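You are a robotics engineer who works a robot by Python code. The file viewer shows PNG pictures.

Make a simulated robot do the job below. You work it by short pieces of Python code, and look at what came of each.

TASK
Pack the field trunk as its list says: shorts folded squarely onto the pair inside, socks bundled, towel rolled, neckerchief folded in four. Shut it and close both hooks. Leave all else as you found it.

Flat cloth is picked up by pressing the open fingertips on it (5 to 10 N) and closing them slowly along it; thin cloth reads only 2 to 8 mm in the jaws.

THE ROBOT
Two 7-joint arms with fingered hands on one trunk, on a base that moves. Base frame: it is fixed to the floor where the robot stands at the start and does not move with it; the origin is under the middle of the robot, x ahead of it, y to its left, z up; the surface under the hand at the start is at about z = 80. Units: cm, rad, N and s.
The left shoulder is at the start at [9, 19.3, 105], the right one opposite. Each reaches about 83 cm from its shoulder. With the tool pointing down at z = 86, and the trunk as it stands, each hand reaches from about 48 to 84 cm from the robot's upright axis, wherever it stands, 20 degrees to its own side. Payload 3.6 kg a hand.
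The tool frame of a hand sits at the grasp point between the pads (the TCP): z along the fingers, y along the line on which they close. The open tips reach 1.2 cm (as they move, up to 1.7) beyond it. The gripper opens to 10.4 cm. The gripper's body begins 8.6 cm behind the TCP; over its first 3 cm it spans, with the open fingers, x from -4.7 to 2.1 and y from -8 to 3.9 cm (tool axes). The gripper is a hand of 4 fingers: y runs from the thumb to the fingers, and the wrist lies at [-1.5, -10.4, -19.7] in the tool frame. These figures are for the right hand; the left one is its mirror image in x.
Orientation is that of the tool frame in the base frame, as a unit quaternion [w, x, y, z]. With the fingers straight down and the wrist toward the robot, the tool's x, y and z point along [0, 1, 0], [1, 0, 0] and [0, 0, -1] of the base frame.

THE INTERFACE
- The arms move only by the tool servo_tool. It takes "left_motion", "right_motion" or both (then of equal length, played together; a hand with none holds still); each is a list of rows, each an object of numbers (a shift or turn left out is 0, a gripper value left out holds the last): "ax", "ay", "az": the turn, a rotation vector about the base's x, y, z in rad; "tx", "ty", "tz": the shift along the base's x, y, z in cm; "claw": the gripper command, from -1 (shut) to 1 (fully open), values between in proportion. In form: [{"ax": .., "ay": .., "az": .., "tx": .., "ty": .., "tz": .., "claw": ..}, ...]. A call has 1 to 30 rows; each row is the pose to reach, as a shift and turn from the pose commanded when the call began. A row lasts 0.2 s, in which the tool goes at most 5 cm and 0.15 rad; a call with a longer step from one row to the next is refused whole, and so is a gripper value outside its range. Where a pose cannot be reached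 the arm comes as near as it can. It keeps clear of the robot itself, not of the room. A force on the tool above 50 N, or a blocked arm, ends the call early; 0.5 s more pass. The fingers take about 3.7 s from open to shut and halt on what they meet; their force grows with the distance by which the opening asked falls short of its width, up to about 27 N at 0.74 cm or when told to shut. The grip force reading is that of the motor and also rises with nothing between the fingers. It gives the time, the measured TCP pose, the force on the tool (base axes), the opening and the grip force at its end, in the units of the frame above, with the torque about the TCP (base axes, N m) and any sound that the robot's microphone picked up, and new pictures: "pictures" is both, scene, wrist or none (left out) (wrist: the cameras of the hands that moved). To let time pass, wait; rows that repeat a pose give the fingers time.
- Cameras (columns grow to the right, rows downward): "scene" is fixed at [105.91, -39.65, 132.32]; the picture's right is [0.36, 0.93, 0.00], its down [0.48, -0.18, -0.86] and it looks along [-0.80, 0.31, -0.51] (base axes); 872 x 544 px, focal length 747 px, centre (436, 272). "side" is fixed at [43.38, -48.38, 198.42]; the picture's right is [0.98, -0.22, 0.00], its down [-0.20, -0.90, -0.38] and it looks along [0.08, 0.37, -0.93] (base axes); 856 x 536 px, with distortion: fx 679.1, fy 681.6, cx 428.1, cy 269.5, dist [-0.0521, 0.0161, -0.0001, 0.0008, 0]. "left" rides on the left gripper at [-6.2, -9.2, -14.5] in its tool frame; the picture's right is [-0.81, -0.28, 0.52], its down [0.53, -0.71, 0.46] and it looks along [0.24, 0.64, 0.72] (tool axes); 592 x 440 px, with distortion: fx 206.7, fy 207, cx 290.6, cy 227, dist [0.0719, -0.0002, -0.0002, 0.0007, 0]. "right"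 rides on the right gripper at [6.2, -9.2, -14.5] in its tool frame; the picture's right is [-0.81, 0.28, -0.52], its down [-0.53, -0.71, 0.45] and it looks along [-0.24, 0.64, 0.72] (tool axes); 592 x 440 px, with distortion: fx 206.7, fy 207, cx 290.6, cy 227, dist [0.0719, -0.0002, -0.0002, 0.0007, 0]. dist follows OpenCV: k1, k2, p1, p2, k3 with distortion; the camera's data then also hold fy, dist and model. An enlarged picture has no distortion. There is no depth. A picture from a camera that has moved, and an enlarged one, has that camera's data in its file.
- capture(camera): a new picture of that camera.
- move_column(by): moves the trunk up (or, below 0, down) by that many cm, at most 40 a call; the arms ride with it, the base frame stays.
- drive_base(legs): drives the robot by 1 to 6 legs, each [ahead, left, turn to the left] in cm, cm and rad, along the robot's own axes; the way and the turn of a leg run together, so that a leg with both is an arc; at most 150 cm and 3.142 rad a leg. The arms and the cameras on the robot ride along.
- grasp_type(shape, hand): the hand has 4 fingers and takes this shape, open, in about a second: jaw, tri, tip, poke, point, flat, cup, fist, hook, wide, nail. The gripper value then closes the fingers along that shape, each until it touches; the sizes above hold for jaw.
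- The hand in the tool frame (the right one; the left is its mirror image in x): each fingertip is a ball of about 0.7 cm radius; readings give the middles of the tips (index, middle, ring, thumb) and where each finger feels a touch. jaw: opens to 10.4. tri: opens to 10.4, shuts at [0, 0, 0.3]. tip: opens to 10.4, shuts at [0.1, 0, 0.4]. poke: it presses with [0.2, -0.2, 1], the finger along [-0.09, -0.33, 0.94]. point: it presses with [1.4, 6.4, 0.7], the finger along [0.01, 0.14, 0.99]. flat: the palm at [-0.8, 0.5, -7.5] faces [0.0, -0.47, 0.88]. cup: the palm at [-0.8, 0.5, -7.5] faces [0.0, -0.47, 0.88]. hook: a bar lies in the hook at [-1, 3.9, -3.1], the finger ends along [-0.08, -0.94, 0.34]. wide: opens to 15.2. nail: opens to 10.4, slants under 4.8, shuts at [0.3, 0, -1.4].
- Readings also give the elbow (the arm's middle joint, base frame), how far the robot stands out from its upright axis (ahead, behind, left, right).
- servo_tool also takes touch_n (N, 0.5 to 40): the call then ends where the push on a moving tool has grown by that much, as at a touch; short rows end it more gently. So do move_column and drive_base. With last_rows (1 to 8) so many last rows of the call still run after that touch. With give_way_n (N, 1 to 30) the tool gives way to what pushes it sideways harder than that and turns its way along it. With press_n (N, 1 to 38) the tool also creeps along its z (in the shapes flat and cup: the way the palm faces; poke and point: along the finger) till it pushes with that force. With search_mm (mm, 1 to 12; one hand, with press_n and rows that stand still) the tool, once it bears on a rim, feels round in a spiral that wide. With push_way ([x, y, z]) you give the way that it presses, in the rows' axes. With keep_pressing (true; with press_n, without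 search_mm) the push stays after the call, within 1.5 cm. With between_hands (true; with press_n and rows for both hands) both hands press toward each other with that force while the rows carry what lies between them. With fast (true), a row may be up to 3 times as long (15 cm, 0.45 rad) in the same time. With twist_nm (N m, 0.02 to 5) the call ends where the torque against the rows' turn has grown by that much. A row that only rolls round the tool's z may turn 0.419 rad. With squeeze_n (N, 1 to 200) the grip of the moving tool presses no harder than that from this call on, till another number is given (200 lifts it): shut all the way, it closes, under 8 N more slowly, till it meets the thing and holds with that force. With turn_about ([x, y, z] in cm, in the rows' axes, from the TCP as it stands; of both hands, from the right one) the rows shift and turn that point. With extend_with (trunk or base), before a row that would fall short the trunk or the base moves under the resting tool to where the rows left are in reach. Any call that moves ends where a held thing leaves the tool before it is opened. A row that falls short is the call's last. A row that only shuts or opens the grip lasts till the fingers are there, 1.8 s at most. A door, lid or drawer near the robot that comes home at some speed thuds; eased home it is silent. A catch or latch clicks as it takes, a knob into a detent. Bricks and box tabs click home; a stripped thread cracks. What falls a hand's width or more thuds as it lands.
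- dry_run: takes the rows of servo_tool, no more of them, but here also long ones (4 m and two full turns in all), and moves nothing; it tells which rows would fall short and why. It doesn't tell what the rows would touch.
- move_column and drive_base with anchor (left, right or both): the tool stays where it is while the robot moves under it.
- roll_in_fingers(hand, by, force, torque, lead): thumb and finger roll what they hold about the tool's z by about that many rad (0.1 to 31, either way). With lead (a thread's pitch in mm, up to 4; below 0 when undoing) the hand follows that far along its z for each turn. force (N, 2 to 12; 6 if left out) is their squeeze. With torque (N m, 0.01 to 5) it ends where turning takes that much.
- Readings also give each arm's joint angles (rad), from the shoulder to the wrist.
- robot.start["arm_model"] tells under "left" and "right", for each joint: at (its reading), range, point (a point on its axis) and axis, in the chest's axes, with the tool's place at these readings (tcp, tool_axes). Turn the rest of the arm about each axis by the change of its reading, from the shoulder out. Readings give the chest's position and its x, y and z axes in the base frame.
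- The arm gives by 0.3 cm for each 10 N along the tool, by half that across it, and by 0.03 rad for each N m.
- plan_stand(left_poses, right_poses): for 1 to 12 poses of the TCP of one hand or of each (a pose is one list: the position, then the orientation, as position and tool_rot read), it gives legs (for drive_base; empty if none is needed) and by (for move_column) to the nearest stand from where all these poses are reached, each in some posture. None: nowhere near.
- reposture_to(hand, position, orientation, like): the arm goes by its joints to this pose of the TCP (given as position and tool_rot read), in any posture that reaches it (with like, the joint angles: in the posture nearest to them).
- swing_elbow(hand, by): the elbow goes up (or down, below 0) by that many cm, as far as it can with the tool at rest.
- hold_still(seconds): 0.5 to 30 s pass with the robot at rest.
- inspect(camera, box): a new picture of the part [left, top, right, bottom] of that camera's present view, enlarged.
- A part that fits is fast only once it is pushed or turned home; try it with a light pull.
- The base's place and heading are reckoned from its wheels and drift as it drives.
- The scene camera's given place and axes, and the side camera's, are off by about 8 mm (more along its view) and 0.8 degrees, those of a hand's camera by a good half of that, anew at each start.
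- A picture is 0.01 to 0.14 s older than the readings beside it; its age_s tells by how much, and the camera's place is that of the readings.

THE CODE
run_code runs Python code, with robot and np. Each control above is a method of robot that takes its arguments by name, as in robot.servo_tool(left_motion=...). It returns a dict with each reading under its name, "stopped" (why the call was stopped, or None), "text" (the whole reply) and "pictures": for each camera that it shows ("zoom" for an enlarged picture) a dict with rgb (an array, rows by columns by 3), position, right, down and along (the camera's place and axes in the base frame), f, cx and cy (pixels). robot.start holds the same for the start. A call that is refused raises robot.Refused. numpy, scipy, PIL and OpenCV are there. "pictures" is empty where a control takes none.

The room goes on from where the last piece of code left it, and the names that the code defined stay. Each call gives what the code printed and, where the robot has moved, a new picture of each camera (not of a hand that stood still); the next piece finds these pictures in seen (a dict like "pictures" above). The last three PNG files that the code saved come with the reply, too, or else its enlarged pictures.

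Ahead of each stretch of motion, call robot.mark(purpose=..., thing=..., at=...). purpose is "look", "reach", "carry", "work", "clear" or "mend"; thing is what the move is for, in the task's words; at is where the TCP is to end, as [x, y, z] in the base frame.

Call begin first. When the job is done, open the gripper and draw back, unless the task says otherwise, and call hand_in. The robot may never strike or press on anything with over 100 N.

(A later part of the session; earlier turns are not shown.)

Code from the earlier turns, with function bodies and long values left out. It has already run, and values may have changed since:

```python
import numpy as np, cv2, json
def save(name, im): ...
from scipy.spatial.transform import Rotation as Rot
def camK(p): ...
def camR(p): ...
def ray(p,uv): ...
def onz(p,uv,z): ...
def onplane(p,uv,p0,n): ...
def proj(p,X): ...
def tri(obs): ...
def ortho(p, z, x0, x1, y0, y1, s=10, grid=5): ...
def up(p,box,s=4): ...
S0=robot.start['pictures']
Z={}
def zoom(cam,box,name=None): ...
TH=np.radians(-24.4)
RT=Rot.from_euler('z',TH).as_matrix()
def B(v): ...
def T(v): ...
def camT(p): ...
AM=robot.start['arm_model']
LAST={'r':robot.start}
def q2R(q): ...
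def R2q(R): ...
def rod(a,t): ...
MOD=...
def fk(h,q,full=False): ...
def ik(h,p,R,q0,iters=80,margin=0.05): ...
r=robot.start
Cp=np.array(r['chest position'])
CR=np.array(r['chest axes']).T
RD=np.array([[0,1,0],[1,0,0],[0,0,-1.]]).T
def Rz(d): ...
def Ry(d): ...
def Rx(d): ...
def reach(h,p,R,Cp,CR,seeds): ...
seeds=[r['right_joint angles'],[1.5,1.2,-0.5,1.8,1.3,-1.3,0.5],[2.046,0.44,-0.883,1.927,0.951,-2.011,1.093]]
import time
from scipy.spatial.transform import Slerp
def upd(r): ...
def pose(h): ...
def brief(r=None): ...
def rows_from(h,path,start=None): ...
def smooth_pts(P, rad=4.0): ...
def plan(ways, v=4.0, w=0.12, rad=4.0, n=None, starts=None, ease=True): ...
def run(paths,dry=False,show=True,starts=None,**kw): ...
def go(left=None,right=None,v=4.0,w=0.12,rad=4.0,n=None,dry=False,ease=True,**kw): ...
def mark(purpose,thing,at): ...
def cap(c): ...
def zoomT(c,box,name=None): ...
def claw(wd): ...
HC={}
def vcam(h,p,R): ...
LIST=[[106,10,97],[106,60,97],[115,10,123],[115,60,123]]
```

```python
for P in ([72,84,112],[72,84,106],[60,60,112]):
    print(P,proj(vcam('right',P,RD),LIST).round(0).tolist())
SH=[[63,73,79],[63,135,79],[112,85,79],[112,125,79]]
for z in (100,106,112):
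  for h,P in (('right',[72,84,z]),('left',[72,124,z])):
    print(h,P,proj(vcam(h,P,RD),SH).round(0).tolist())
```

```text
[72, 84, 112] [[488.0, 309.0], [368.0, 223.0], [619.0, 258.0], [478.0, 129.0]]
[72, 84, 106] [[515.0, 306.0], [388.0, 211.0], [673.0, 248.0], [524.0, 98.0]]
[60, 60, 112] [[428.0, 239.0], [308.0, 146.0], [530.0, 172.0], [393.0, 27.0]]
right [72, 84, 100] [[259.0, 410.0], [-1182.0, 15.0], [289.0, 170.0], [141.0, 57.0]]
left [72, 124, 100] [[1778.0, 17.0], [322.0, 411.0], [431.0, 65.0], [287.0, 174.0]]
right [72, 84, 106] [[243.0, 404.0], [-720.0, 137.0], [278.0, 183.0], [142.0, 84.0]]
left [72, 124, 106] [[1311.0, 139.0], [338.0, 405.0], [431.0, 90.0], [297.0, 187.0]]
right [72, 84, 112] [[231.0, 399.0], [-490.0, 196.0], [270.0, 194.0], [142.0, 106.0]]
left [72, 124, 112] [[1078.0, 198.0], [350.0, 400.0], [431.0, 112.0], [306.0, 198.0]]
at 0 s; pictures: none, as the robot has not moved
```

```python
def base():
    x,y,a=LAST['r']['robot x, y, heading']; return T([x,y,0])[:2], a-TH
def drive(*targets,**kw):
    p,a=base(); legs=[]
    for X,Y,hd in targets:
        hd=np.radians(hd); d=np.array([X,Y])-p; dth=hd-a
        c,s=np.cos(a),np.sin(a); dl=np.array([c*d[0]+s*d[1],-s*d[0]+c*d[1]])
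        if abs(dth)>1e-4:
            V=np.array([[np.sin(dth),-(1-np.cos(dth))],[1-np.cos(dth),np.sin(dth)]])/dth; dl=np.linalg.solve(V,dl)
        legs.append([float(dl[0]),float(dl[1]),float(dth)]); p=np.array([X,Y]);a=hd
    print('legs',np.round(legs,3).tolist())
    r=upd(robot.drive_base(legs=legs,**kw)); brief(r); return r
mark('look','packing list and shorts',[62,46,112])
go(left=[(T([50,20,112]),None)],right=[(T([50,-20,112]),None)])
drive((12,68,0))
P1={c:cap(c) for c in ('left','right','side','scene')}
```

```text
L T [ 37.26  38.85 112.  ] y [0.91 0.41 0.  ] z [ 0.  0. -1.] F [ 0.31 -0.19 -0.4 ] w 10.37 ff 0.0 q [ 2.56  0.89 -1.12  1.86  1.47 -1.85  0.92]
R T [ 53.8    2.51 111.98] y [ 0.91  0.41 -0.  ] z [-0. -0. -1.] F [-0.09 -0.04 -0.7 ] w 10.37 ff 0.0 q [ 0.37  2.4   0.74  1.85  1.98 -1.16  0.81]
t 2.1 base T [ 0.24 -0.07] hd 24.4 chest [  6.75   3.06 106.14] bow 35.3 col [-27.8, 25.8]
   > left joints allow a turn about the tool's z of: [2.094, -0.873]
   > right joints allow a turn about the tool's z of: [1.047, -2.094]
legs [[26.076, 64.531, -0.426]]
L T [ 62.01  88.96 112.01] y [ 1. -0.  0.] z [ 0.  0. -1.] F [ 0.04 -0.09 -0.1 ] w 10.37 ff 0.1 q [ 2.56  0.89 -1.12  1.86  1.47 -1.85  0.92]
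R T [ 61.93  49.01 111.97] y [ 1. -0. -0.] z [-0. -0. -1.] F [-0.17  0.14 -0.3 ] w 10.37 ff 0.0 q [ 0.37  2.4   0.74  1.85  1.98 -1.16  0.81]
t 8.4 base T [12.3  69.14] hd 0.1 chest [ 19.39  69.08 106.14] bow 35.3 col [-27.8, 25.8]
at 8 s; pictures: scene, right, left, side
```

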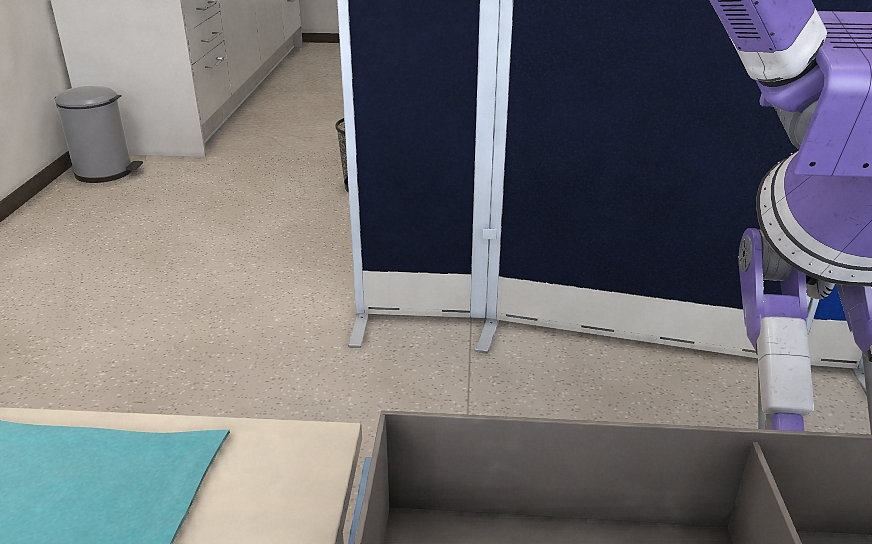

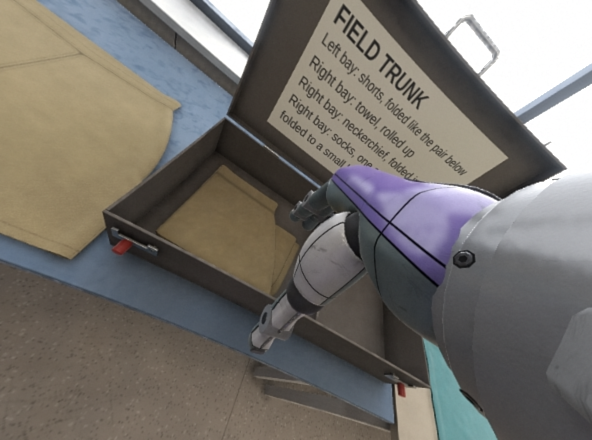

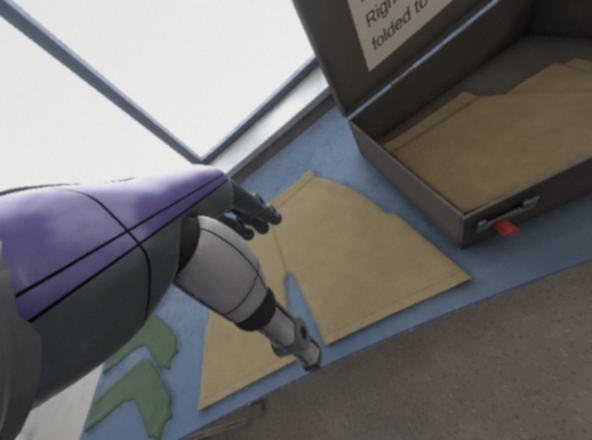

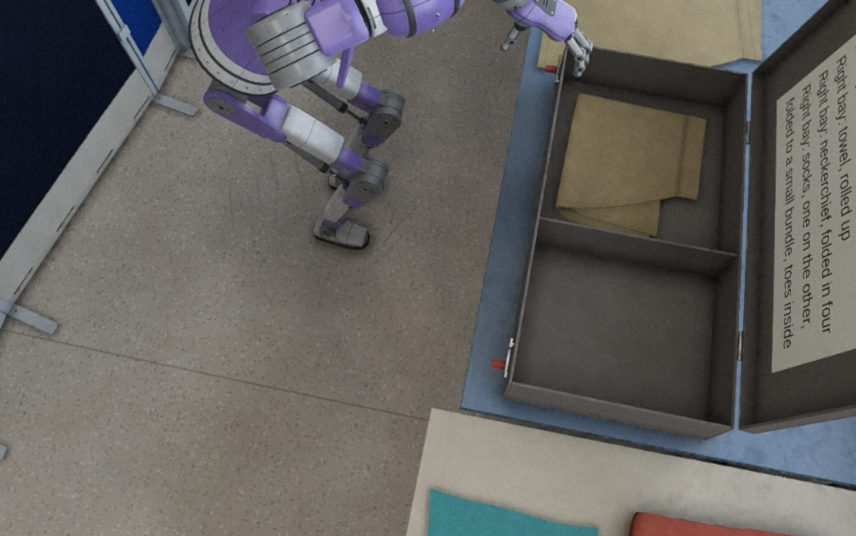

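```python
Z['r2']=zoomT('right',[0,0,320,280],'a.png')
Z['l2']=zoomT('left',[170,150,500,420],'b.png')
Z['l3']=zoomT('left',[70,300,230,440],'c.png')
```

```text
at 8 s; pictures: a.png, b.png, c.png
```

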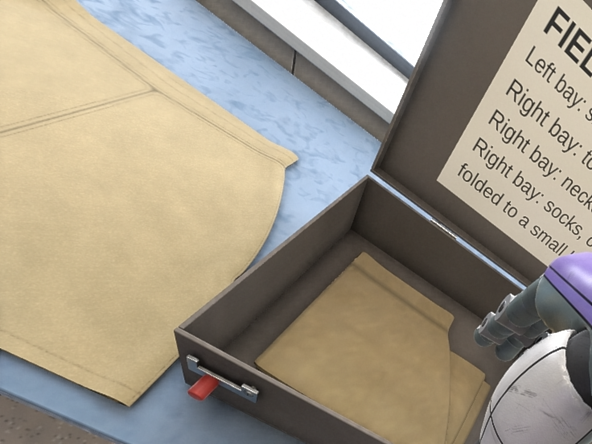

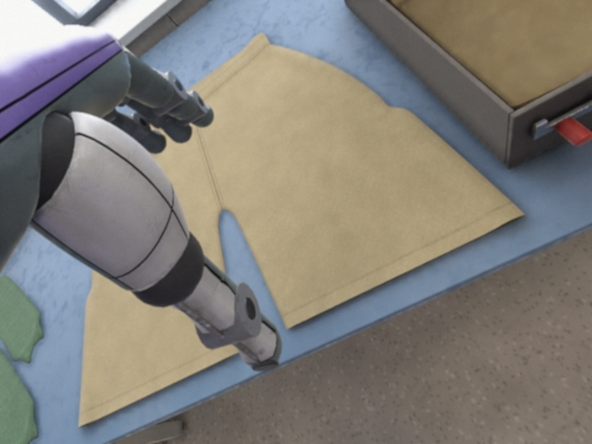

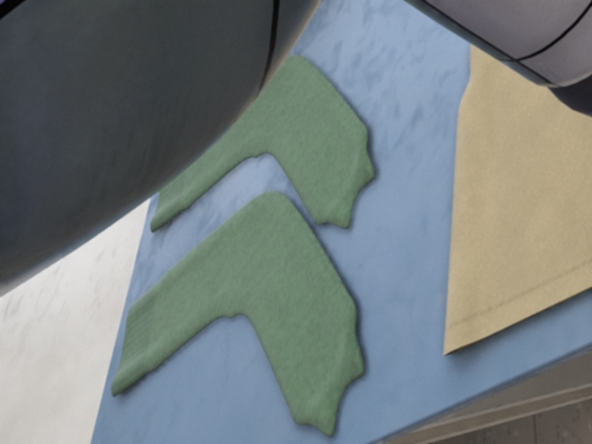

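```python
print('hem R',tri([(Z['r2'],(130,405)),(Z['l2'],(524,215))]))
print('waist R',tri([(Z['r2'],(298,158)),(Z['l2'],(263,32))]))
print('trunk FL top',tri([(Z['r2'],(175,330)),(Z['l2'],(511,113))]))
print('trunk FL bottom',tri([(Z['r2'],(186,383)),(Z['l2'],(508,167))]))
save('a.png',ortho(P1['left'],79.5,50,130,55,200,s=7,grid=10))
save('b.png',ortho(P1['right'],79.5,50,130,20,140,s=8,grid=10))
```

```text
hem R (array([61.94, 71.93, 81.34]), [0.2, 0.2])
waist R (array([108.73,  83.88,  81.76]), [0.33, 0.33])
trunk FL top (array([66.65, 69.87, 92.73]), [0.22, 0.22])
trunk FL bottom (array([66.44, 69.82, 81.42]), [0.06, 0.06])
at 8 s; pictures: a.png, b.png
```

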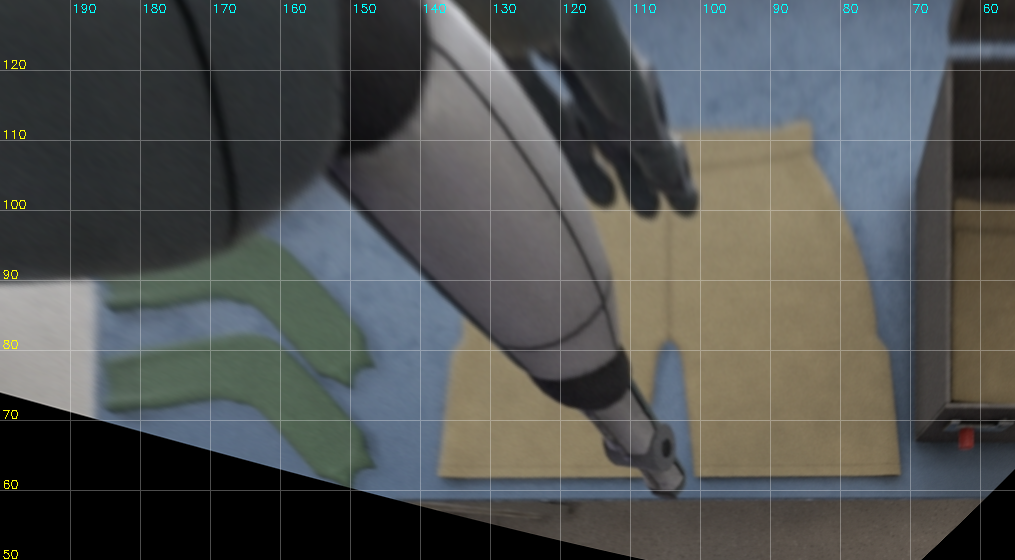

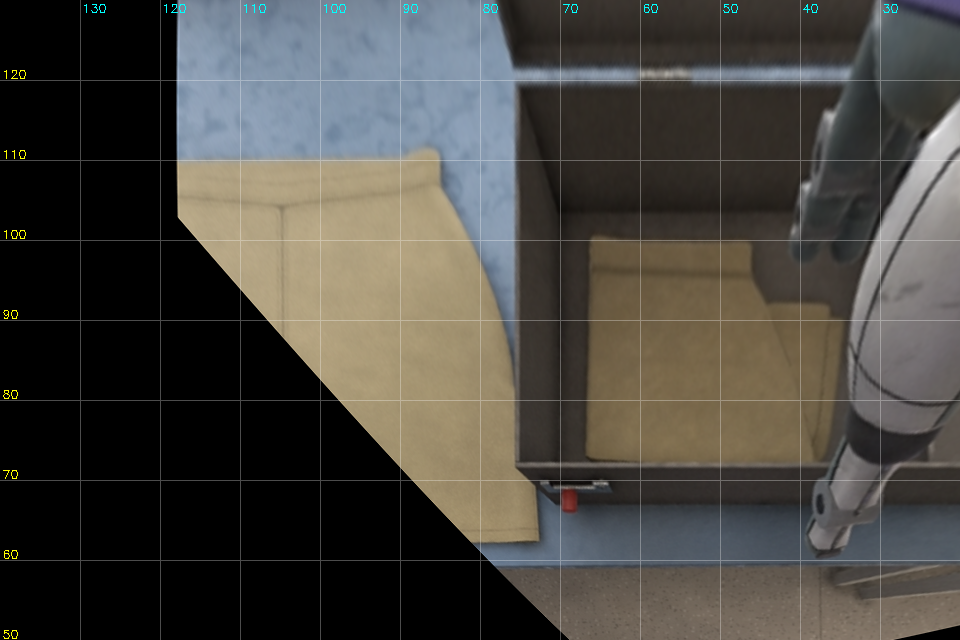

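```python
def chest_at(X,Y,hd,off=7.1,z=106.14,bow=35.3):
    R=Rz(hd); return np.array([X,Y,0])+R@np.array([off,0,z]), R@Ry(bow)
def TR(yaw=0,tx=0,ty=0):
    # tool down, yawed; then tilted about table X (tx) and table Y (ty)
    return Rx(tx)@Ry(ty)@Rz(yaw)@RD
def pp(p,R): return [float(x) for x in B(p)]+R2q(RT@R)
Lp=[pp([64,134,81],TR(-90)),pp([64,104,105],TR(-90)),pp([64,75,82],TR(-90))]
Rp=[pp([107,122,81],TR(0)),pp([107,104,97],TR(0)),pp([107,86.5,82],TR(0))]
for l,r_ in ((Lp,Rp),(Lp[:1],Rp[:1]),(Lp[2:],Rp[2:])):
    print(robot.plan_stand(left_poses=l,right_poses=r_)['text'])
Rp2=[pp([64,134,81],TR(90)),pp([64,104,105],TR(90)),pp([64,75,82],TR(90))]
for l,r_ in ((Rp,Rp2),(Rp[:1],Rp2[:1]),(Rp[2:],Rp2[2:])):
    print(robot.plan_stand(left_poses=l,right_poses=r_)['text'])
```

```text
legs: None
by: None
legs: [[30.0, 30.0, 0.0], [0.0, 0.0, 0.524]]
by: -10.0
legs: [[30.0, 22.5, 0.0]]
by: 0.0
legs: [[30.0, 37.5, 0.0], [0.0, 0.0, -0.262]]
by: 10.0
legs: [[30.0, 45.0, 0.0]]
by: 0.0
legs: [[30.0, -7.5, 0.0]]
by: 0.0
at 8 s; pictures: scene, side
```

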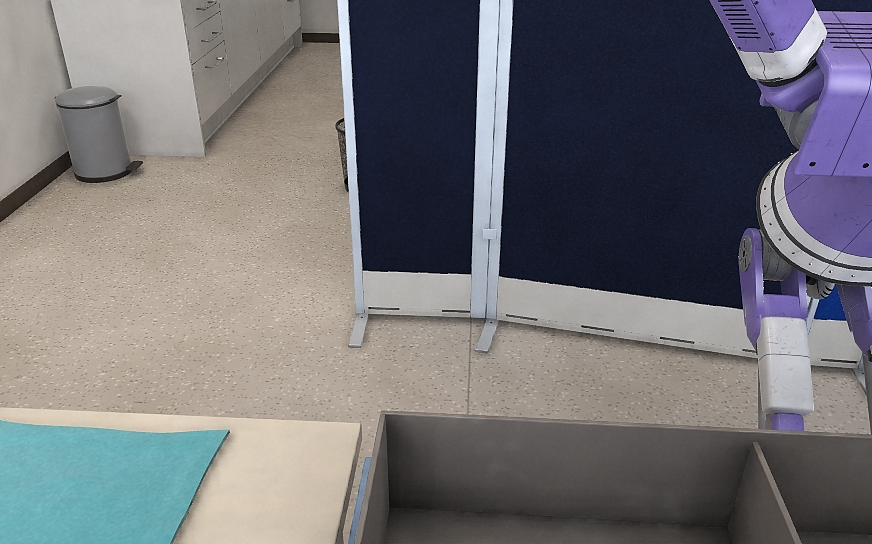

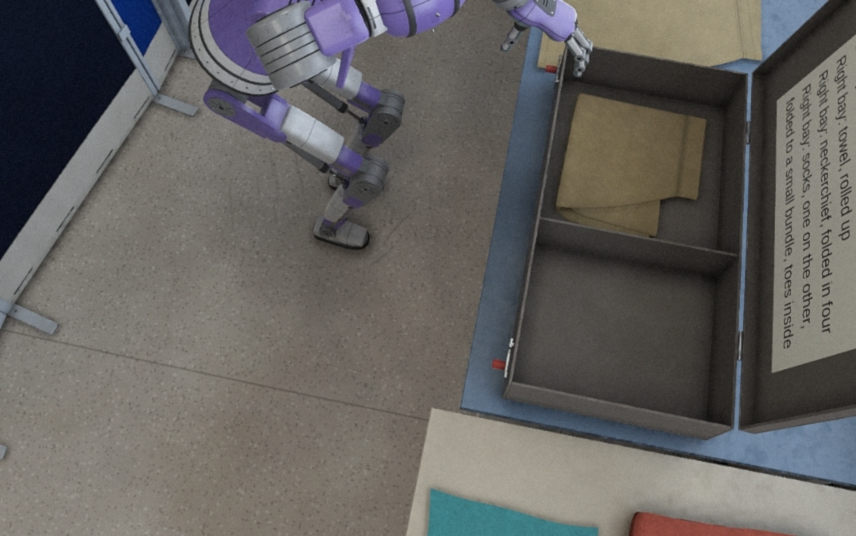

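```python
SEEDS=[[1.108,2.142,-0.347,2.096,1.897,-0.883,0.349],[1.5,1.2,-0.5,1.8,1.3,-1.3,0.5],[2.046,0.44,-0.883,1.927,0.951,-2.011,1.093]]
def ok(h,p,R,st,margin=0.12,**kw):
    Cp,CR=chest_at(*st,**kw)
    for s in SEEDS:
        q,e=ik(h,CR.T@(np.array(p,float)-Cp),CR.T@R,s,iters=35,margin=margin)
        if e<0.3 and q[3]>0.35: return q
    return None
def smap(poses,hds=(-20,0,20),Xs=(44,40,36),Ys=range(150,54,-5)):
    print('Y from',Ys[0],'to',Ys[-1])
    for hd in hds:
        for X in Xs:
            s=''
            for Y in Ys:
                v=[ok(h,p,R,(X,Y,hd)) is not None for h,p,R in poses]
                s+='#' if all(v) else ('.' if not any(v) else str(v.index(False)))
            print('%4d %3d'%(hd,X),s)
t0=time.time()
print('A start'); smap([('left',[64.5,133.5,81],TR(-45)),('right',[107,122,81],TR(30))])
print('A end'); smap([('left',[64.5,75,82],TR(-45,20)),('right',[107,86.5,82],TR(30,20))])
print('B start'); smap([('right',[64.5,133.5,81],TR(90)),('left',[107,122,81],TR(0))])
print('B end'); smap([('right',[64.5,75,82],TR(70,10)),('left',[107,86.5,82],TR(0,20))])
print(time.time()-t0)
```

```text
A start
Y from 150 to 55
 -20  44 0000000........11...
 -20  40 000000.........11...
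 -20  36 ..............111...
   0  44 #00000000001111111..
   0  40 #000000000.1111111..
   0  36 #00000000..1111111..
  20  44 0#000000000##11111..
  20  40 0#000000000##11111..
  20  36 0##0000000##111111..
A end
Y from 150 to 55
 -20  44 ......00000##000....
 -20  40 ........00###0......
 -20  36 .........1111.......
   0  44 ....000000000#00000.
   0  40 .....0000000##0000..
   0  36 .......00000##000...
  20  44 ....0000000000000000
  20  40 .....000000000#00000
  20  36 ......00000000##0000
B start
Y from 150 to 55
 -20  44 00000##00000000000..
 -20  40 0000####000000000...
 -20  36 1#######000000000...
   0  44 ..00000##000000000..
   0  40 ...000####0000000...
   0  36 ....0#####000000....
  20  44 ......00####0000....
  20  40 ......00####000.....
  20  36 .......1####1.......
B end
Y from 150 to 55
 -20  44 ...11111##00000000##
 -20  40 ...111111##000000###
 -20  36 ...1111111##0000####
   0  44 ...111111..00000000#
   0  40 ...1111111.00000000#
   0  36 ...1111111..000000##
  20  44 ....11........000000
  20  40 ....111........00000
  20  36 ....1111........0000
23.273916959762573
at 8 s; pictures: none, as the robot has not moved
```

```python
for h in ('left','right'):
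    p,R,pts,axs=fk(h,np.zeros(7),True); print(h,p,'\n',R,'\n',np.c_[pts,axs])
import scipy; print(scipy.__version__)
```

```text
left [ -1.54  17.77 -82.02] 
 [[-0.   0.8 -0.6]
 [ 1.   0.  -0. ]
 [-0.  -0.6 -0.8]] 
 [[  2.    12.46   0.     0.    -1.     0.  ]
 [  2.    19.26   0.     1.     0.     0.  ]
 [  2.    19.26  -9.36  -0.    -0.     1.  ]
 [  4.92  19.26 -31.2    0.    -1.    -0.  ]
 [  2.01  19.27 -40.42  -0.    -0.     1.  ]
 [  2.    19.26 -59.99   0.    -1.     0.  ]
 [  2.    19.27 -65.49  -0.    -0.     1.  ]]
right [ -1.53 -17.76 -82.04] 
 [[-0.   0.8 -0.6]
 [ 1.  -0.  -0. ]
 [-0.  -0.6 -0.8]] 
 [[  2.   -12.46   0.     0.    -1.     0.  ]
 [  2.   -19.26   0.    -1.     0.    -0.  ]
 [  2.   -19.26  -9.36   0.    -0.    -1.  ]
 [  4.92 -19.25 -31.2    0.    -1.     0.  ]
 [  2.   -19.26 -40.42   0.    -0.    -1.  ]
 [  2.   -19.26 -60.     0.    -1.     0.  ]
 [  2.   -19.25 -65.5    0.    -0.    -1.  ]]
1.16.1
at 8 s; pictures: none, as the robot has not moved
```

```python
SH0=np.array([2,19.26,0.]);EL0=np.array([4.92,19.26,-31.2]);WR0=np.array([2,19.26,-60.])
TCP0,RT0=fk('left',np.zeros(7)); WT=RT0.T@(WR0-TCP0)
RNG=MOD['left']['rng']; MY=np.diag([1,-1,1.]); MX=np.diag([-1,1,1.])
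_q4=np.linspace(0.19,2.9,400); _w=np.array([EL0-SH0+rod([0,-1,0],t)@(WR0-EL0) for t in _q4]); _d=np.linalg.norm(_w,axis=1)
PSI=np.radians(np.arange(0,360,4))
def wrap(a): return (a+np.pi)%(2*np.pi)-np.pi
def aik(h,p,R):
    # chest frame pose -> joint sets over the swivel angle, elbow places
    if h=='right': p=MY@p; R=MY@R@MX
    w=p+R@WT-SH0; d=np.linalg.norm(w)
    if d>_d.max() or d<_d.min(): return None,None
    q4=np.interp(-d,-_d,_q4); R4=rod([0,-1,0],q4); w0=EL0-SH0+R4@(WR0-EL0)
    a=np.cross(w0,w); s=np.linalg.norm(a); R0=rod(a/s,np.arctan2(s,w0@w))
    Rs=Rot.from_rotvec(PSI[:,None]*(w/d)).as_matrix()@R0
    # Rs=Ry(-q1)Rx(q2)Rz(q3)
    a1=np.arctan2(Rs[:,0,2],Rs[:,2,2]); a2=np.arcsin(np.clip(-Rs[:,1,2],-1,1)); a3=np.arctan2(Rs[:,1,0],Rs[:,1,1])
    S=[np.c_[-a1,a2,a3],np.c_[wrap(-a1+np.pi),wrap(np.pi-a2),wrap(a3+np.pi)]]
    Rw=np.transpose(Rs@R4,(0,2,1))@(R@RT0.T)
    b=np.arccos(np.clip(Rw[:,2,2],-1,1)); c1=np.arctan2(Rw[:,1,2],Rw[:,0,2]); c3=np.arctan2(Rw[:,2,1],-Rw[:,2,0])
    W=[np.c_[c1,-b,c3],np.c_[wrap(c1+np.pi),b,wrap(c3+np.pi)]]
    Q=np.concatenate([np.c_[s_,np.full(len(PSI),q4),w_] for s_ in S for w_ in W])
    E=np.tile(Rs@(EL0-SH0)+SH0,(4,1))
    if h=='right': E=E@MY
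    return Q,E
def marg(h,p,R,st,zmin=93,branch=True,ret=False,**kw):
    Cp,CR=chest_at(*st,**kw); Q,E=aik(h,CR.T@(np.array(p,float)-Cp),CR.T@R)
    if Q is None: return (-1,None,None) if ret else -1
    m=np.minimum(Q-RNG[:,0],RNG[:,1]-Q); m[:,3]=np.minimum(m[:,3],Q[:,3]-0.35); m=m.min(1)
    Ew=E@CR.T+Cp; sg=1 if h=='left' else -1
    bad=(Ew[:,2]<zmin)|((sg*E[:,1]<22)&(E[:,0]<20))
    if branch: bad|=(Q[:,5]>0)&(branch!='any')
    m[bad]=-1; i=m.argmax()
    return (m[i],Q[i],Ew[i]) if ret else m[i]
p,R=pose('left'); print(marg('left',p,R,(12.3,69.1,0),ret=True))
p,R=pose('right'); print(marg('right',p,R,(12.3,69.1,0),ret=True))
def best(poses,Xs=range(30,47,2),Ys=range(40,150,4),hds=range(-40,51,10),top=5,**kw):
    res=[]
    for X in Xs:
        for Y in Ys:
            for hd in hds:
                m=9
                for h,p,R in poses:
                    m=min(m,marg(h,p,R,(X,Y,hd),**kw))
                    if m<0: break
                if m>0: res.append((round(float(m),2),X,Y,hd))
    res.sort(reverse=True); return res[:top]
t0=time.time()
for yl in (-45,-90):
  for yr in (0,45,90):
    s=[('right',[107,122,81],TR(yr)),('left',[64.5,133.5,81],TR(yl))]; e=[('right',[107,86.5,82],TR(yr,20)),('left',[64.5,75,82],TR(yl,20))]
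    print('A',yl,yr,'\n  s',best(s),'\n  e',best(e),'\n  both',best(s+e))
print(time.time()-t0)
```

```text
(np.float64(0.35749418253396703), array([-0.26,  2.21,  1.61,  1.86,  1.62, -1.63,  0.92]), array([ 37.07, 111.7 , 118.4 ]))
(np.float64(0.36028461911569964), array([-0.26,  2.21,  1.6 ,  1.86,  1.62, -1.64,  0.93]), array([ 36.96,  26.44, 118.44]))
A -45 0 
  s [(0.78, 30, 100, 50), (0.77, 32, 96, 50), (0.74, 34, 96, 50), (0.73, 34, 92, 50), (0.73, 32, 100, 50)] 
  e [(0.53, 30, 52, 50), (0.51, 30, 56, 50), (0.48, 32, 48, 50), (0.44, 32, 52, 50), (0.43, 32, 60, 50)] 
  both []
A -45 45 
  s [(0.85, 38, 88, 50), (0.84, 40, 88, 50), (0.82, 36, 92, 50), (0.81, 44, 84, 50), (0.8, 46, 84, 50)] 
  e [(0.52, 30, 52, 50), (0.51, 30, 56, 50), (0.48, 32, 48, 50), (0.44, 34, 44, 50), (0.44, 32, 52, 50)] 
  both [(0.08, 44, 72, 50), (0.07, 46, 72, 50), (0.0, 46, 76, 40)]
A -45 90 
  s [(0.78, 46, 84, 50), (0.72, 44, 88, 50), (0.71, 42, 88, 50), (0.69, 40, 92, 50), (0.68, 46, 88, 50)] 
  e [(0.35, 34, 60, 50), (0.35, 34, 56, 50), (0.33, 34, 64, 50), (0.31, 34, 68, 40), (0.31, 32, 64, 50)] 
  both []
A -90 0 
  s [(0.79, 30, 112, 40), (0.76, 32, 108, 40), (0.76, 30, 108, 40), (0.75, 34, 104, 40), (0.73, 30, 116, 40)] 
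  e [(0.66, 36, 48, 50), (0.63, 38, 44, 50), (0.63, 34, 48, 50), (0.61, 36, 52, 50), (0.61, 32, 56, 40)] 
  both [(0.01, 46, 76, 50), (0.01, 44, 80, 40), (0.01, 44, 76, 50)]
A -90 45 
  s [(0.79, 30, 112, 40), (0.76, 36, 108, 50), (0.76, 32, 108, 40), (0.76, 30, 108, 40), (0.75, 34, 104, 40)] 
  e [(0.66, 36, 48, 50), (0.63, 38, 44, 50), (0.63, 34, 48, 50), (0.62, 40, 40, 50), (0.61, 36, 52, 50)] 
  both [(0.14, 46, 76, 40), (0.12, 46, 80, 30), (0.04, 44, 92, 10), (0.04, 42, 88, 20), (0.02, 46, 96, 0)]
A -90 90 
  s [(0.76, 36, 108, 50), (0.74, 38, 104, 50), (0.71, 36, 104, 50), (0.7, 42, 100, 50), (0.69, 36, 112, 50)] 
  e [(0.53, 38, 52, 50), (0.51, 38, 56, 50), (0.51, 36, 56, 50), (0.49, 40, 48, 50), (0.48, 44, 40, 50)] 
  both [(0.01, 46, 76, 50)]
8.280945539474487
at 8 s; pictures: none, as the robot has not moved
```

```python
zoom('side',[545,185,675,255],'a.png')
zoom('left',[125,385,185,440],'b.png')
zoom('scene',[0,400,260,544],'c.png')
```

```text
at 8 s; pictures: a.png, b.png, c.png
```

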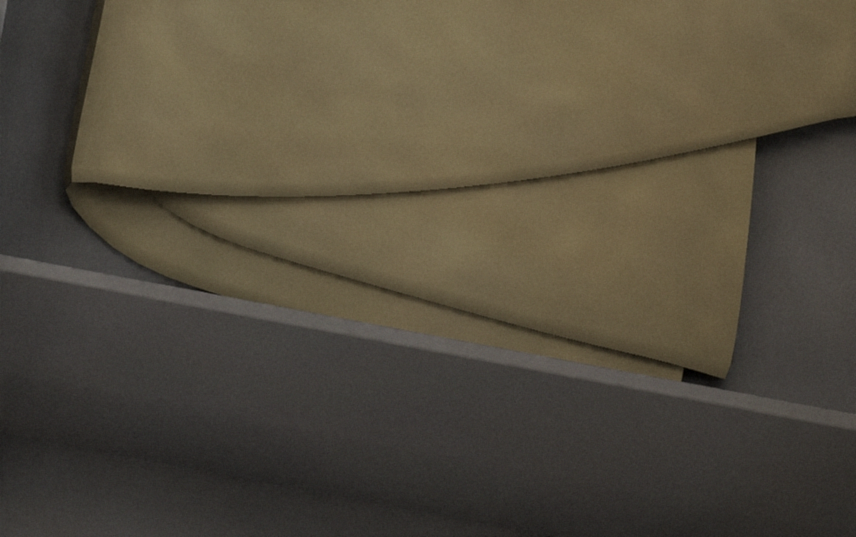

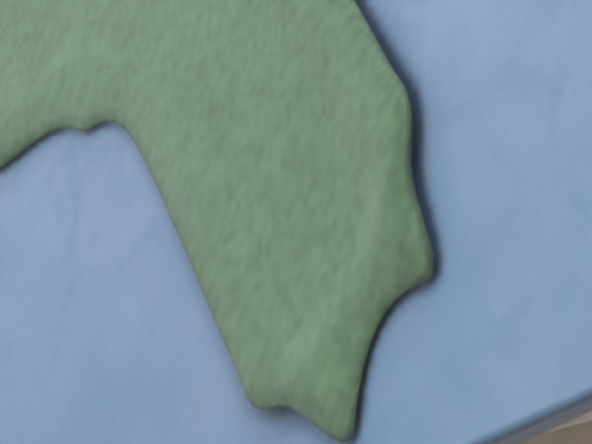

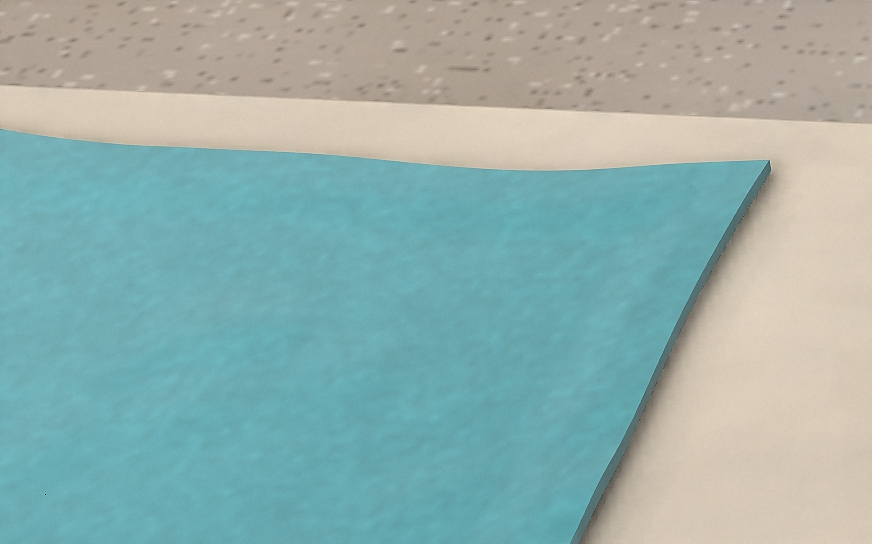

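```python
def foldA(yl,yr,sh,tilt=15):
    y0=104.2+sh/2
    first=[('right',[106.5,121,81],TR(yr)),('left',[65,133,81],TR(yl)),('right',[106.5,y0,91],TR(yr)),('left',[65,y0,100],TR(yl))]
    last=[('right',[106.5,87+sh,82],TR(yr,tilt)),('left',[65,76+sh,82],TR(yl,tilt))]
    return first+last
for yl,yr in ((-90,90),(-90,60),(-70,60),(-70,45),(-60,30)):
    for sh in (26,32):
        print(yl,yr,sh,best(foldA(yl,yr,sh),hds=range(0,51,10),Ys=range(70,130,2),top=4))
```

```text
-90 90 26 [(0.46, 38, 88, 50), (0.44, 40, 90, 50), (0.44, 40, 88, 50), (0.43, 40, 86, 50)]
-90 90 32 [(0.47, 38, 94, 50), (0.47, 38, 92, 50), (0.47, 36, 98, 40), (0.47, 36, 92, 50)]
-90 60 26 [(0.49, 34, 92, 40), (0.48, 36, 92, 40), (0.47, 36, 90, 40), (0.46, 38, 88, 50)]
-90 60 32 [(0.53, 34, 96, 40), (0.5, 34, 94, 40), (0.49, 34, 98, 40), (0.49, 32, 96, 40)]
-70 60 26 [(0.46, 36, 88, 50), (0.46, 36, 86, 50), (0.46, 36, 84, 50), (0.46, 34, 88, 50)]
-70 60 32 [(0.56, 34, 88, 50), (0.55, 34, 90, 50), (0.51, 36, 84, 50), (0.51, 34, 92, 50)]
-70 45 26 [(0.51, 34, 86, 50), (0.47, 36, 82, 50), (0.47, 34, 84, 50), (0.46, 36, 88, 50)]
-70 45 32 [(0.56, 34, 88, 50), (0.55, 34, 90, 50), (0.54, 34, 86, 50), (0.53, 32, 88, 50)]
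-60 30 26 [(0.47, 34, 88, 50), (0.47, 34, 86, 50), (0.47, 34, 84, 50), (0.47, 32, 86, 50)]
-60 30 32 [(0.57, 32, 88, 50), (0.54, 32, 90, 50), (0.51, 34, 84, 50), (0.5, 34, 86, 50)]
at 8 s; pictures: none, as the robot has not moved
```

```python
mark('reach','shorts',[65.5,141,112])
drive((36,96,35))
P2={c:cap(c) for c in ('left','right')}
save('a.png',ortho(P2['left'],80.4,50,130,60,200,s=7,grid=10))
save('b.png',ortho(P2['right'],80.4,50,130,60,200,s=7,grid=10))
```

```text
legs [[31.18, 18.754, 0.609]]
L T [ 66.   140.78 111.97] y [0.82 0.57 0.  ] z [ 0.  0. -1.] F [ 0.22 -0.01  0.  ] w 10.37 ff 0.0 q [ 2.56  0.89 -1.12  1.86  1.47 -1.85  0.92]
R T [ 88.65 107.84 111.96] y [ 0.83  0.56 -0.  ] z [-0. -0. -1.] F [ 0.22 -0.01 -0.5 ] w 10.37 ff 0.1 q [ 0.37  2.39  0.74  1.85  1.98 -1.16  0.81]
t 11.0 base T [36.17 96.25] hd 34.4 chest [ 42.24 100.17 106.14] bow 35.4 col [-27.8, 25.8]
at 11 s; pictures: scene, right, left, side, a.png, b.png
```

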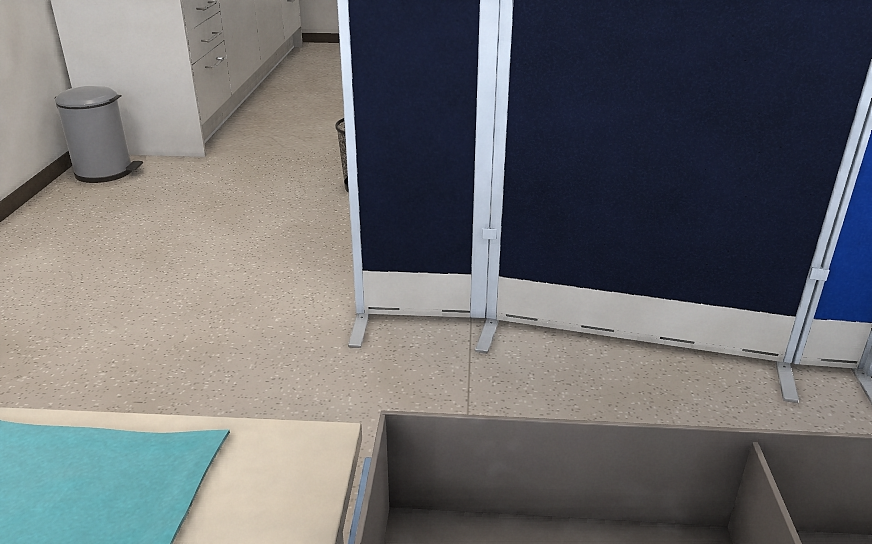

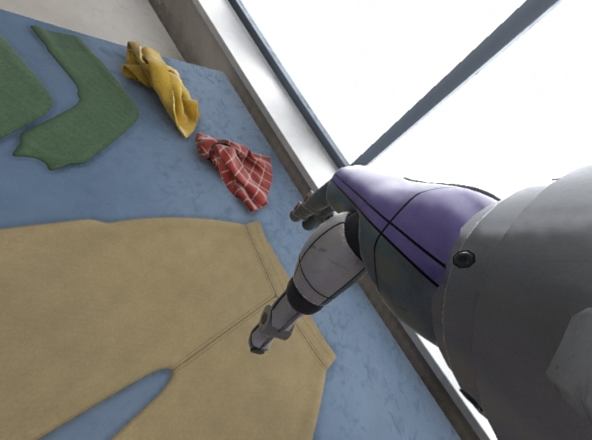

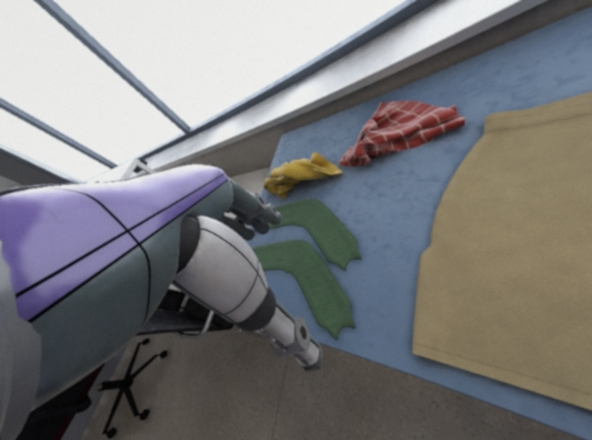

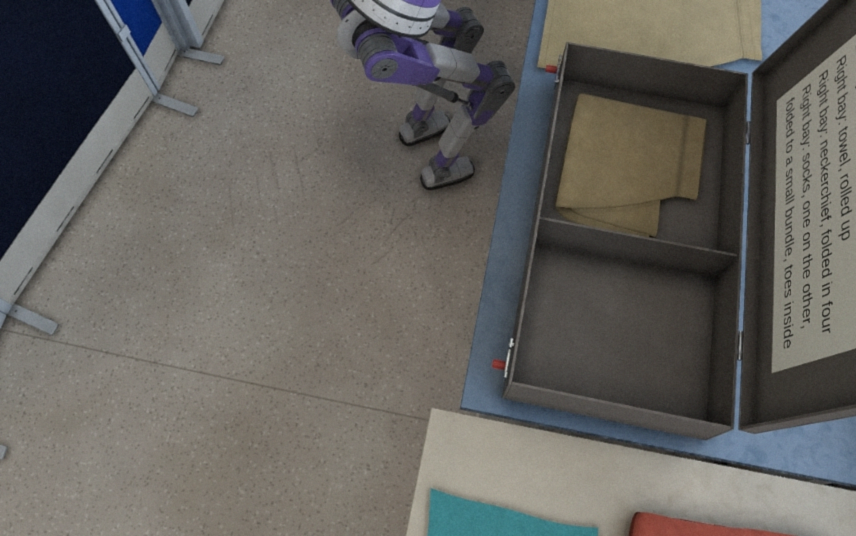

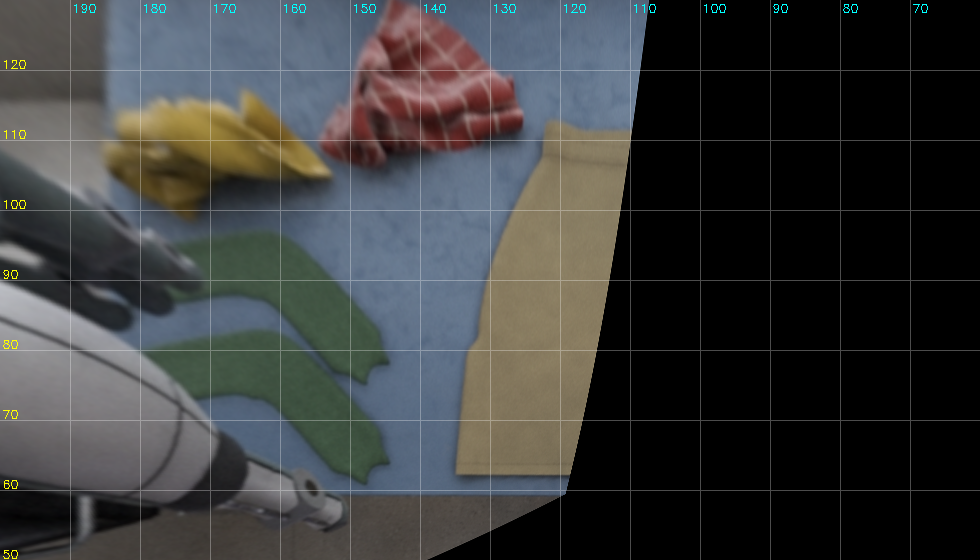

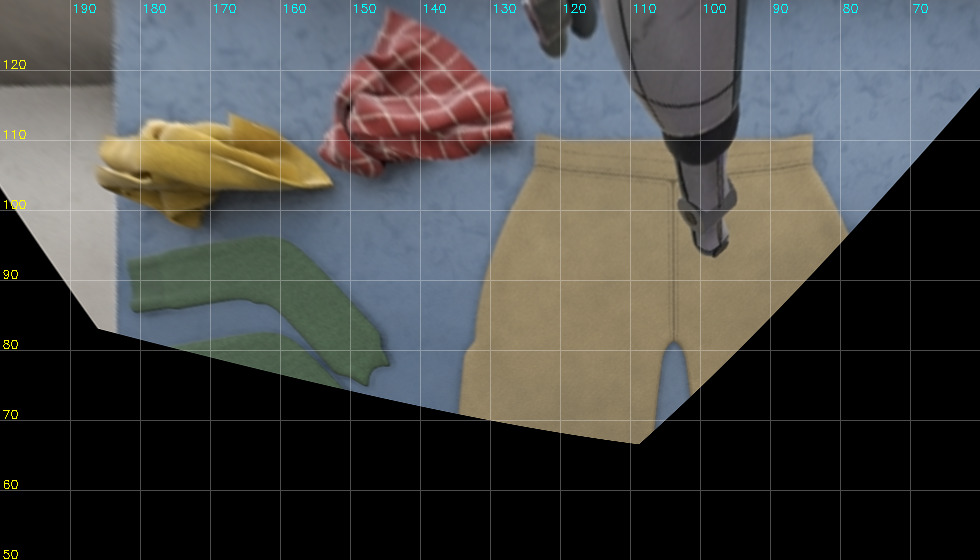

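```python
RL=TR(-80);RR=TR(70)
r=go(left=[([65,131.3,89],RL,claw(5)),([65,131.3,81.5],RL)],right=[([105.5,119.5,89],RR,claw(5)),([105.5,119.5,81.5],RR)],dry=True)
if 'every row is in reach' in r['text']:
    mark('reach','shorts',[65,131.3,89])
    go(left=[([65,131.3,89],RL,claw(5))],right=[([105.5,119.5,89],RR,claw(5))],w=0.13)
    print(LAST['r']['left_fingertips'],LAST['r']['right_fingertips'])
    P3={c:cap(c) for c in ('left','right')}
    save('a.png',ortho(P3['left'],80.4,55,120,70,150,s=10,grid=5))
    save('b.png',ortho(P3['right'],80.4,70,130,100,190,s=10,grid=5))
```

```text
dry: every row is in reach
left fingertips at the last pose, as now bent (base frame): [[111.4, 87.2, 81.2], [113.0, 86.7, 81.1], [114.6, 86.2, 81.5], [114.9, 98.4, 81.3]]
right fingertips at the last pose, as now bent (base frame): [[149.0, 69.8, 81.2], [150.3, 68.7, 81.1], [151.5, 67.5, 81.5], [141.3, 61.0, 81.3]]
L T [ 65.01 131.33  89.04] y [ 0.17 -0.98  0.  ] z [ 0. -0. -1.] F [-0.18 -0.08 -0.3 ] w 4.97 ff 0.1 q [ 1.9   0.88 -1.07  1.85  2.03 -1.55 -1.  ]
R T [105.46 119.5   88.96] y [ 0.34  0.94 -0.  ] z [ 0. -0. -1.] F [ 0.6   0.38 -0.7 ] w 4.97 ff 0.0 q [-0.63  2.54  1.04  1.08  2.17 -0.79 -0.35]
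t 15.0 base T [36.18 96.27] hd 34.4 chest [ 42.24 100.18 106.16] bow 35.3 col [-27.8, 25.8]
   > left joints allow a turn about the tool's z of: [2.269, -3.491]
   > right joints allow a turn about the tool's z of: [0.873, -0.175]
[[-0.58, 3.24, 0.44], [1.16, 3.2, 0.38], [2.65, 3.36, 0.02], [-0.03, -3.29, 0.27]] [[0.59, 3.24, 0.35], [-1.1, 3.23, 0.38], [-2.7, 3.26, 0.0], [0.06, -3.38, 0.3]]
at 15 s; pictures: scene, right, left, side, a.png, b.png
```

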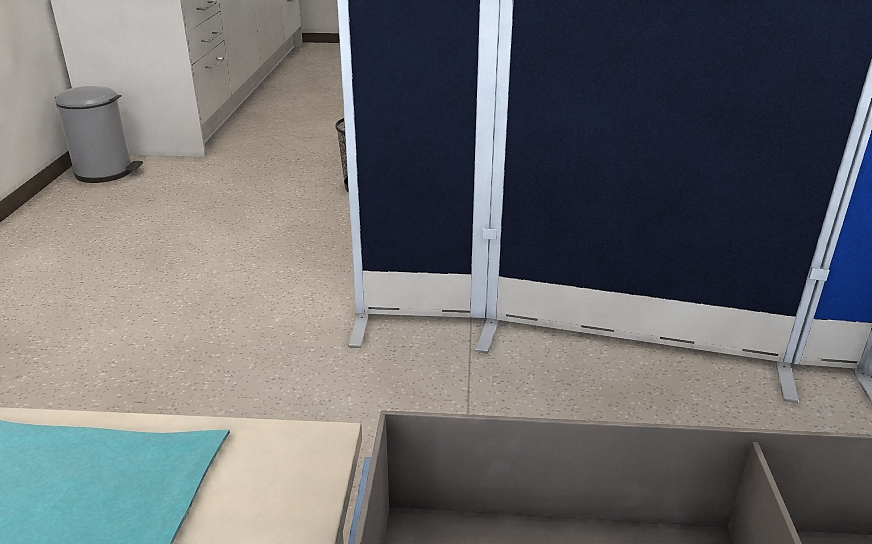

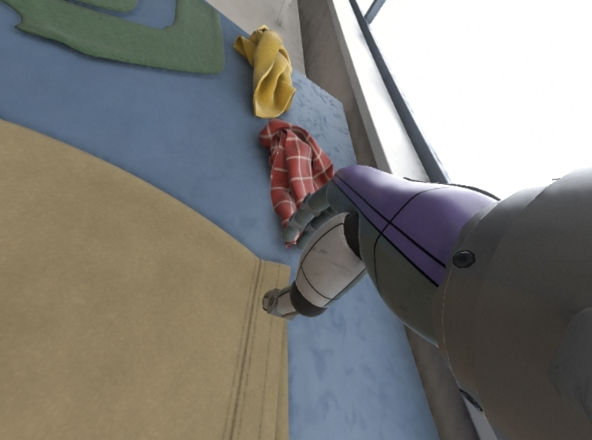

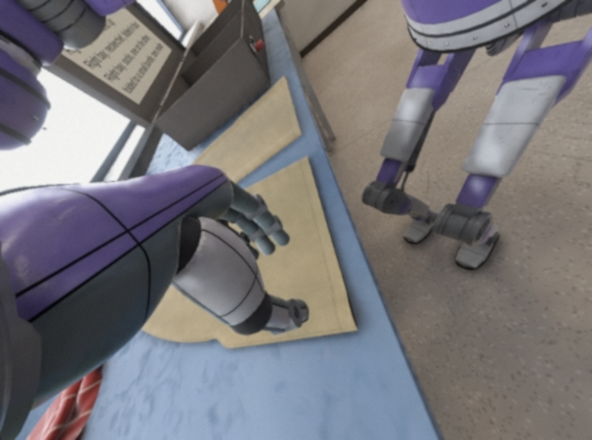

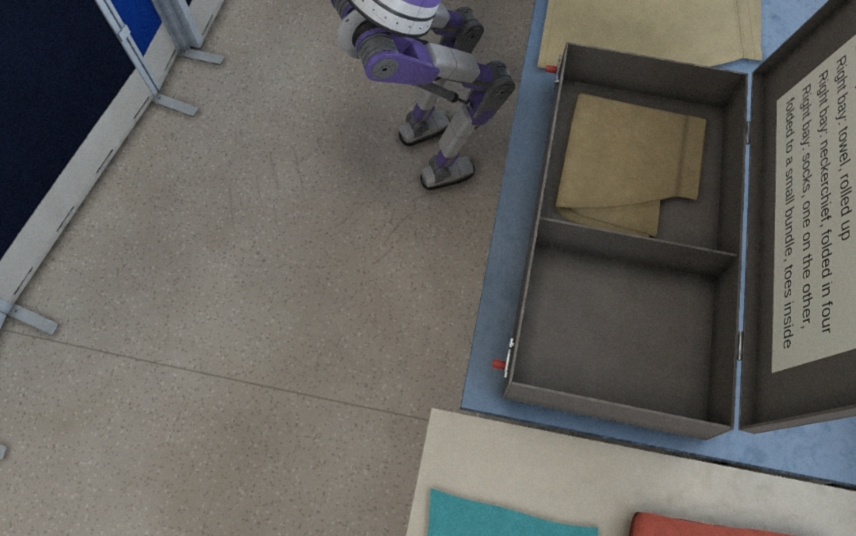

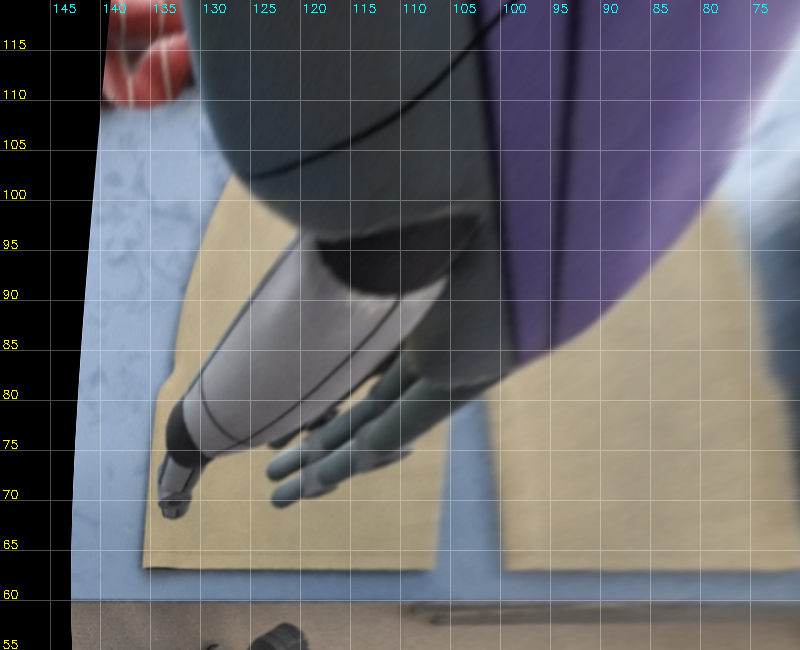

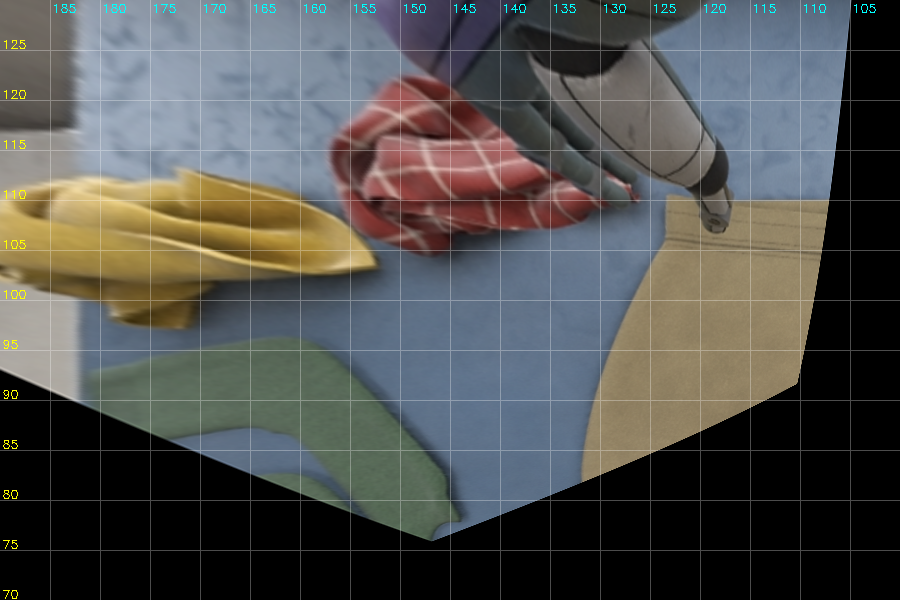

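```python
mark('reach','shorts',[65.3,131.4,81.5])
go(left=[([65.3,131.4,83],RL)],right=[([105.8,119.3,83],RR)],v=2.5,show=False)
def press(hands,f=7,n=5,**kw):
    r=upd(robot.servo_tool(**{h+'_motion':[dict(tx=0.)]*n for h in hands},press_n=f,**kw)); brief(r); return r
press(['left','right'],7,6)
print(LAST['r']['text'])
P4={c:cap(c) for c in ('left','right')}
zoom('left',[220,200,400,360],'a.png'); zoom('right',[210,190,390,350],'b.png')
```

```text
L T [ 65.28 131.38  81.38] y [ 0.18 -0.98 -0.  ] z [ 0.  0. -1.] F [-0.22  0.01  2.1 ] w 4.97 ff 0.0 q [ 1.76  0.89 -1.14  1.84  1.92 -1.44 -1.11]
R T [105.81 119.32  81.33] y [0.34 0.94 0.  ] z [ 0.  0. -1.] F [ 0.17 -0.36  2.4 ] w 4.97 ff 0.0 q [-0.78  2.54  1.05  1.06  2.16 -0.67 -0.41]
t 17.7 base T [36.18 96.27] hd 34.4 chest [ 42.21 100.14 106.16] bow 35.3 col [-27.8, 25.8]
   > left joints allow a turn about the tool's z of: [2.443, -3.316]
   > right joints allow a turn about the tool's z of: [0.175, -0.175]
time_s: 17.7
left_position: [113.72, 92.68, 81.38]
left_tool_rot: [-0.002, 0.992, -0.124, 0.001]
left_wrist_force: [-0.2, 0.1, 2.1]
left_mean force: [-0.27, -0.1, 0.03]
left_torque: [-0.07, -0.04, 0.04]
left_gripper_width: 4.97
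left_finger_force: 0.0
left_shape: jaw
left_fingertips: [[-0.58, 3.24, 0.44], [1.16, 3.2, 0.38], [2.65, 3.36, 0.02], [-0.03, -3.29, 0.27]]
left_joint angles: [1.765, 0.885, -1.138, 1.843, 1.915, -1.438, -1.108]
left_elbow: [94.2, 118.7, 97.2]
right_position: [145.65, 64.95, 81.33]
right_tool_rot: [0.001, 0.375, 0.927, 0.0]
right_wrist_force: [0.0, -0.4, 2.4]
right_mean force: [0.5, -0.16, -0.02]
right_torque: [0.07, -0.05, 0.05]
right_gripper_width: 4.97
right_finger_force: 0.0
right_shape: jaw
right_fingertips: [[0.59, 3.24, 0.35], [-1.1, 3.23, 0.38], [-2.7, 3.26, 0.0], [0.06, -3.38, 0.3]]
right_joint angles: [-0.782, 2.538, 1.052, 1.056, 2.164, -0.668, -0.408]
right_elbow: [114.1, 44.4, 108.2]
left joints allow a turn about the tool's z of: [2.443, -3.316]
right joints allow a turn about the tool's z of: [0.175, -0.175]
trunk travel left (down, up): [-27.8, 25.8]
robot x, y, heading: [72.72, 72.73, 0.175]
stands out: [78.0, 29.0, 49.0, 42.0]
chest position: [79.81, 73.76, 106.16]
chest axes: [[0.8035, 0.1431, -0.5779], [-0.1754, 0.9845, 0.0], [0.569, 0.1014, 0.8161]]
at 18 s; pictures: scene, right, left, side, a.png, b.png
```

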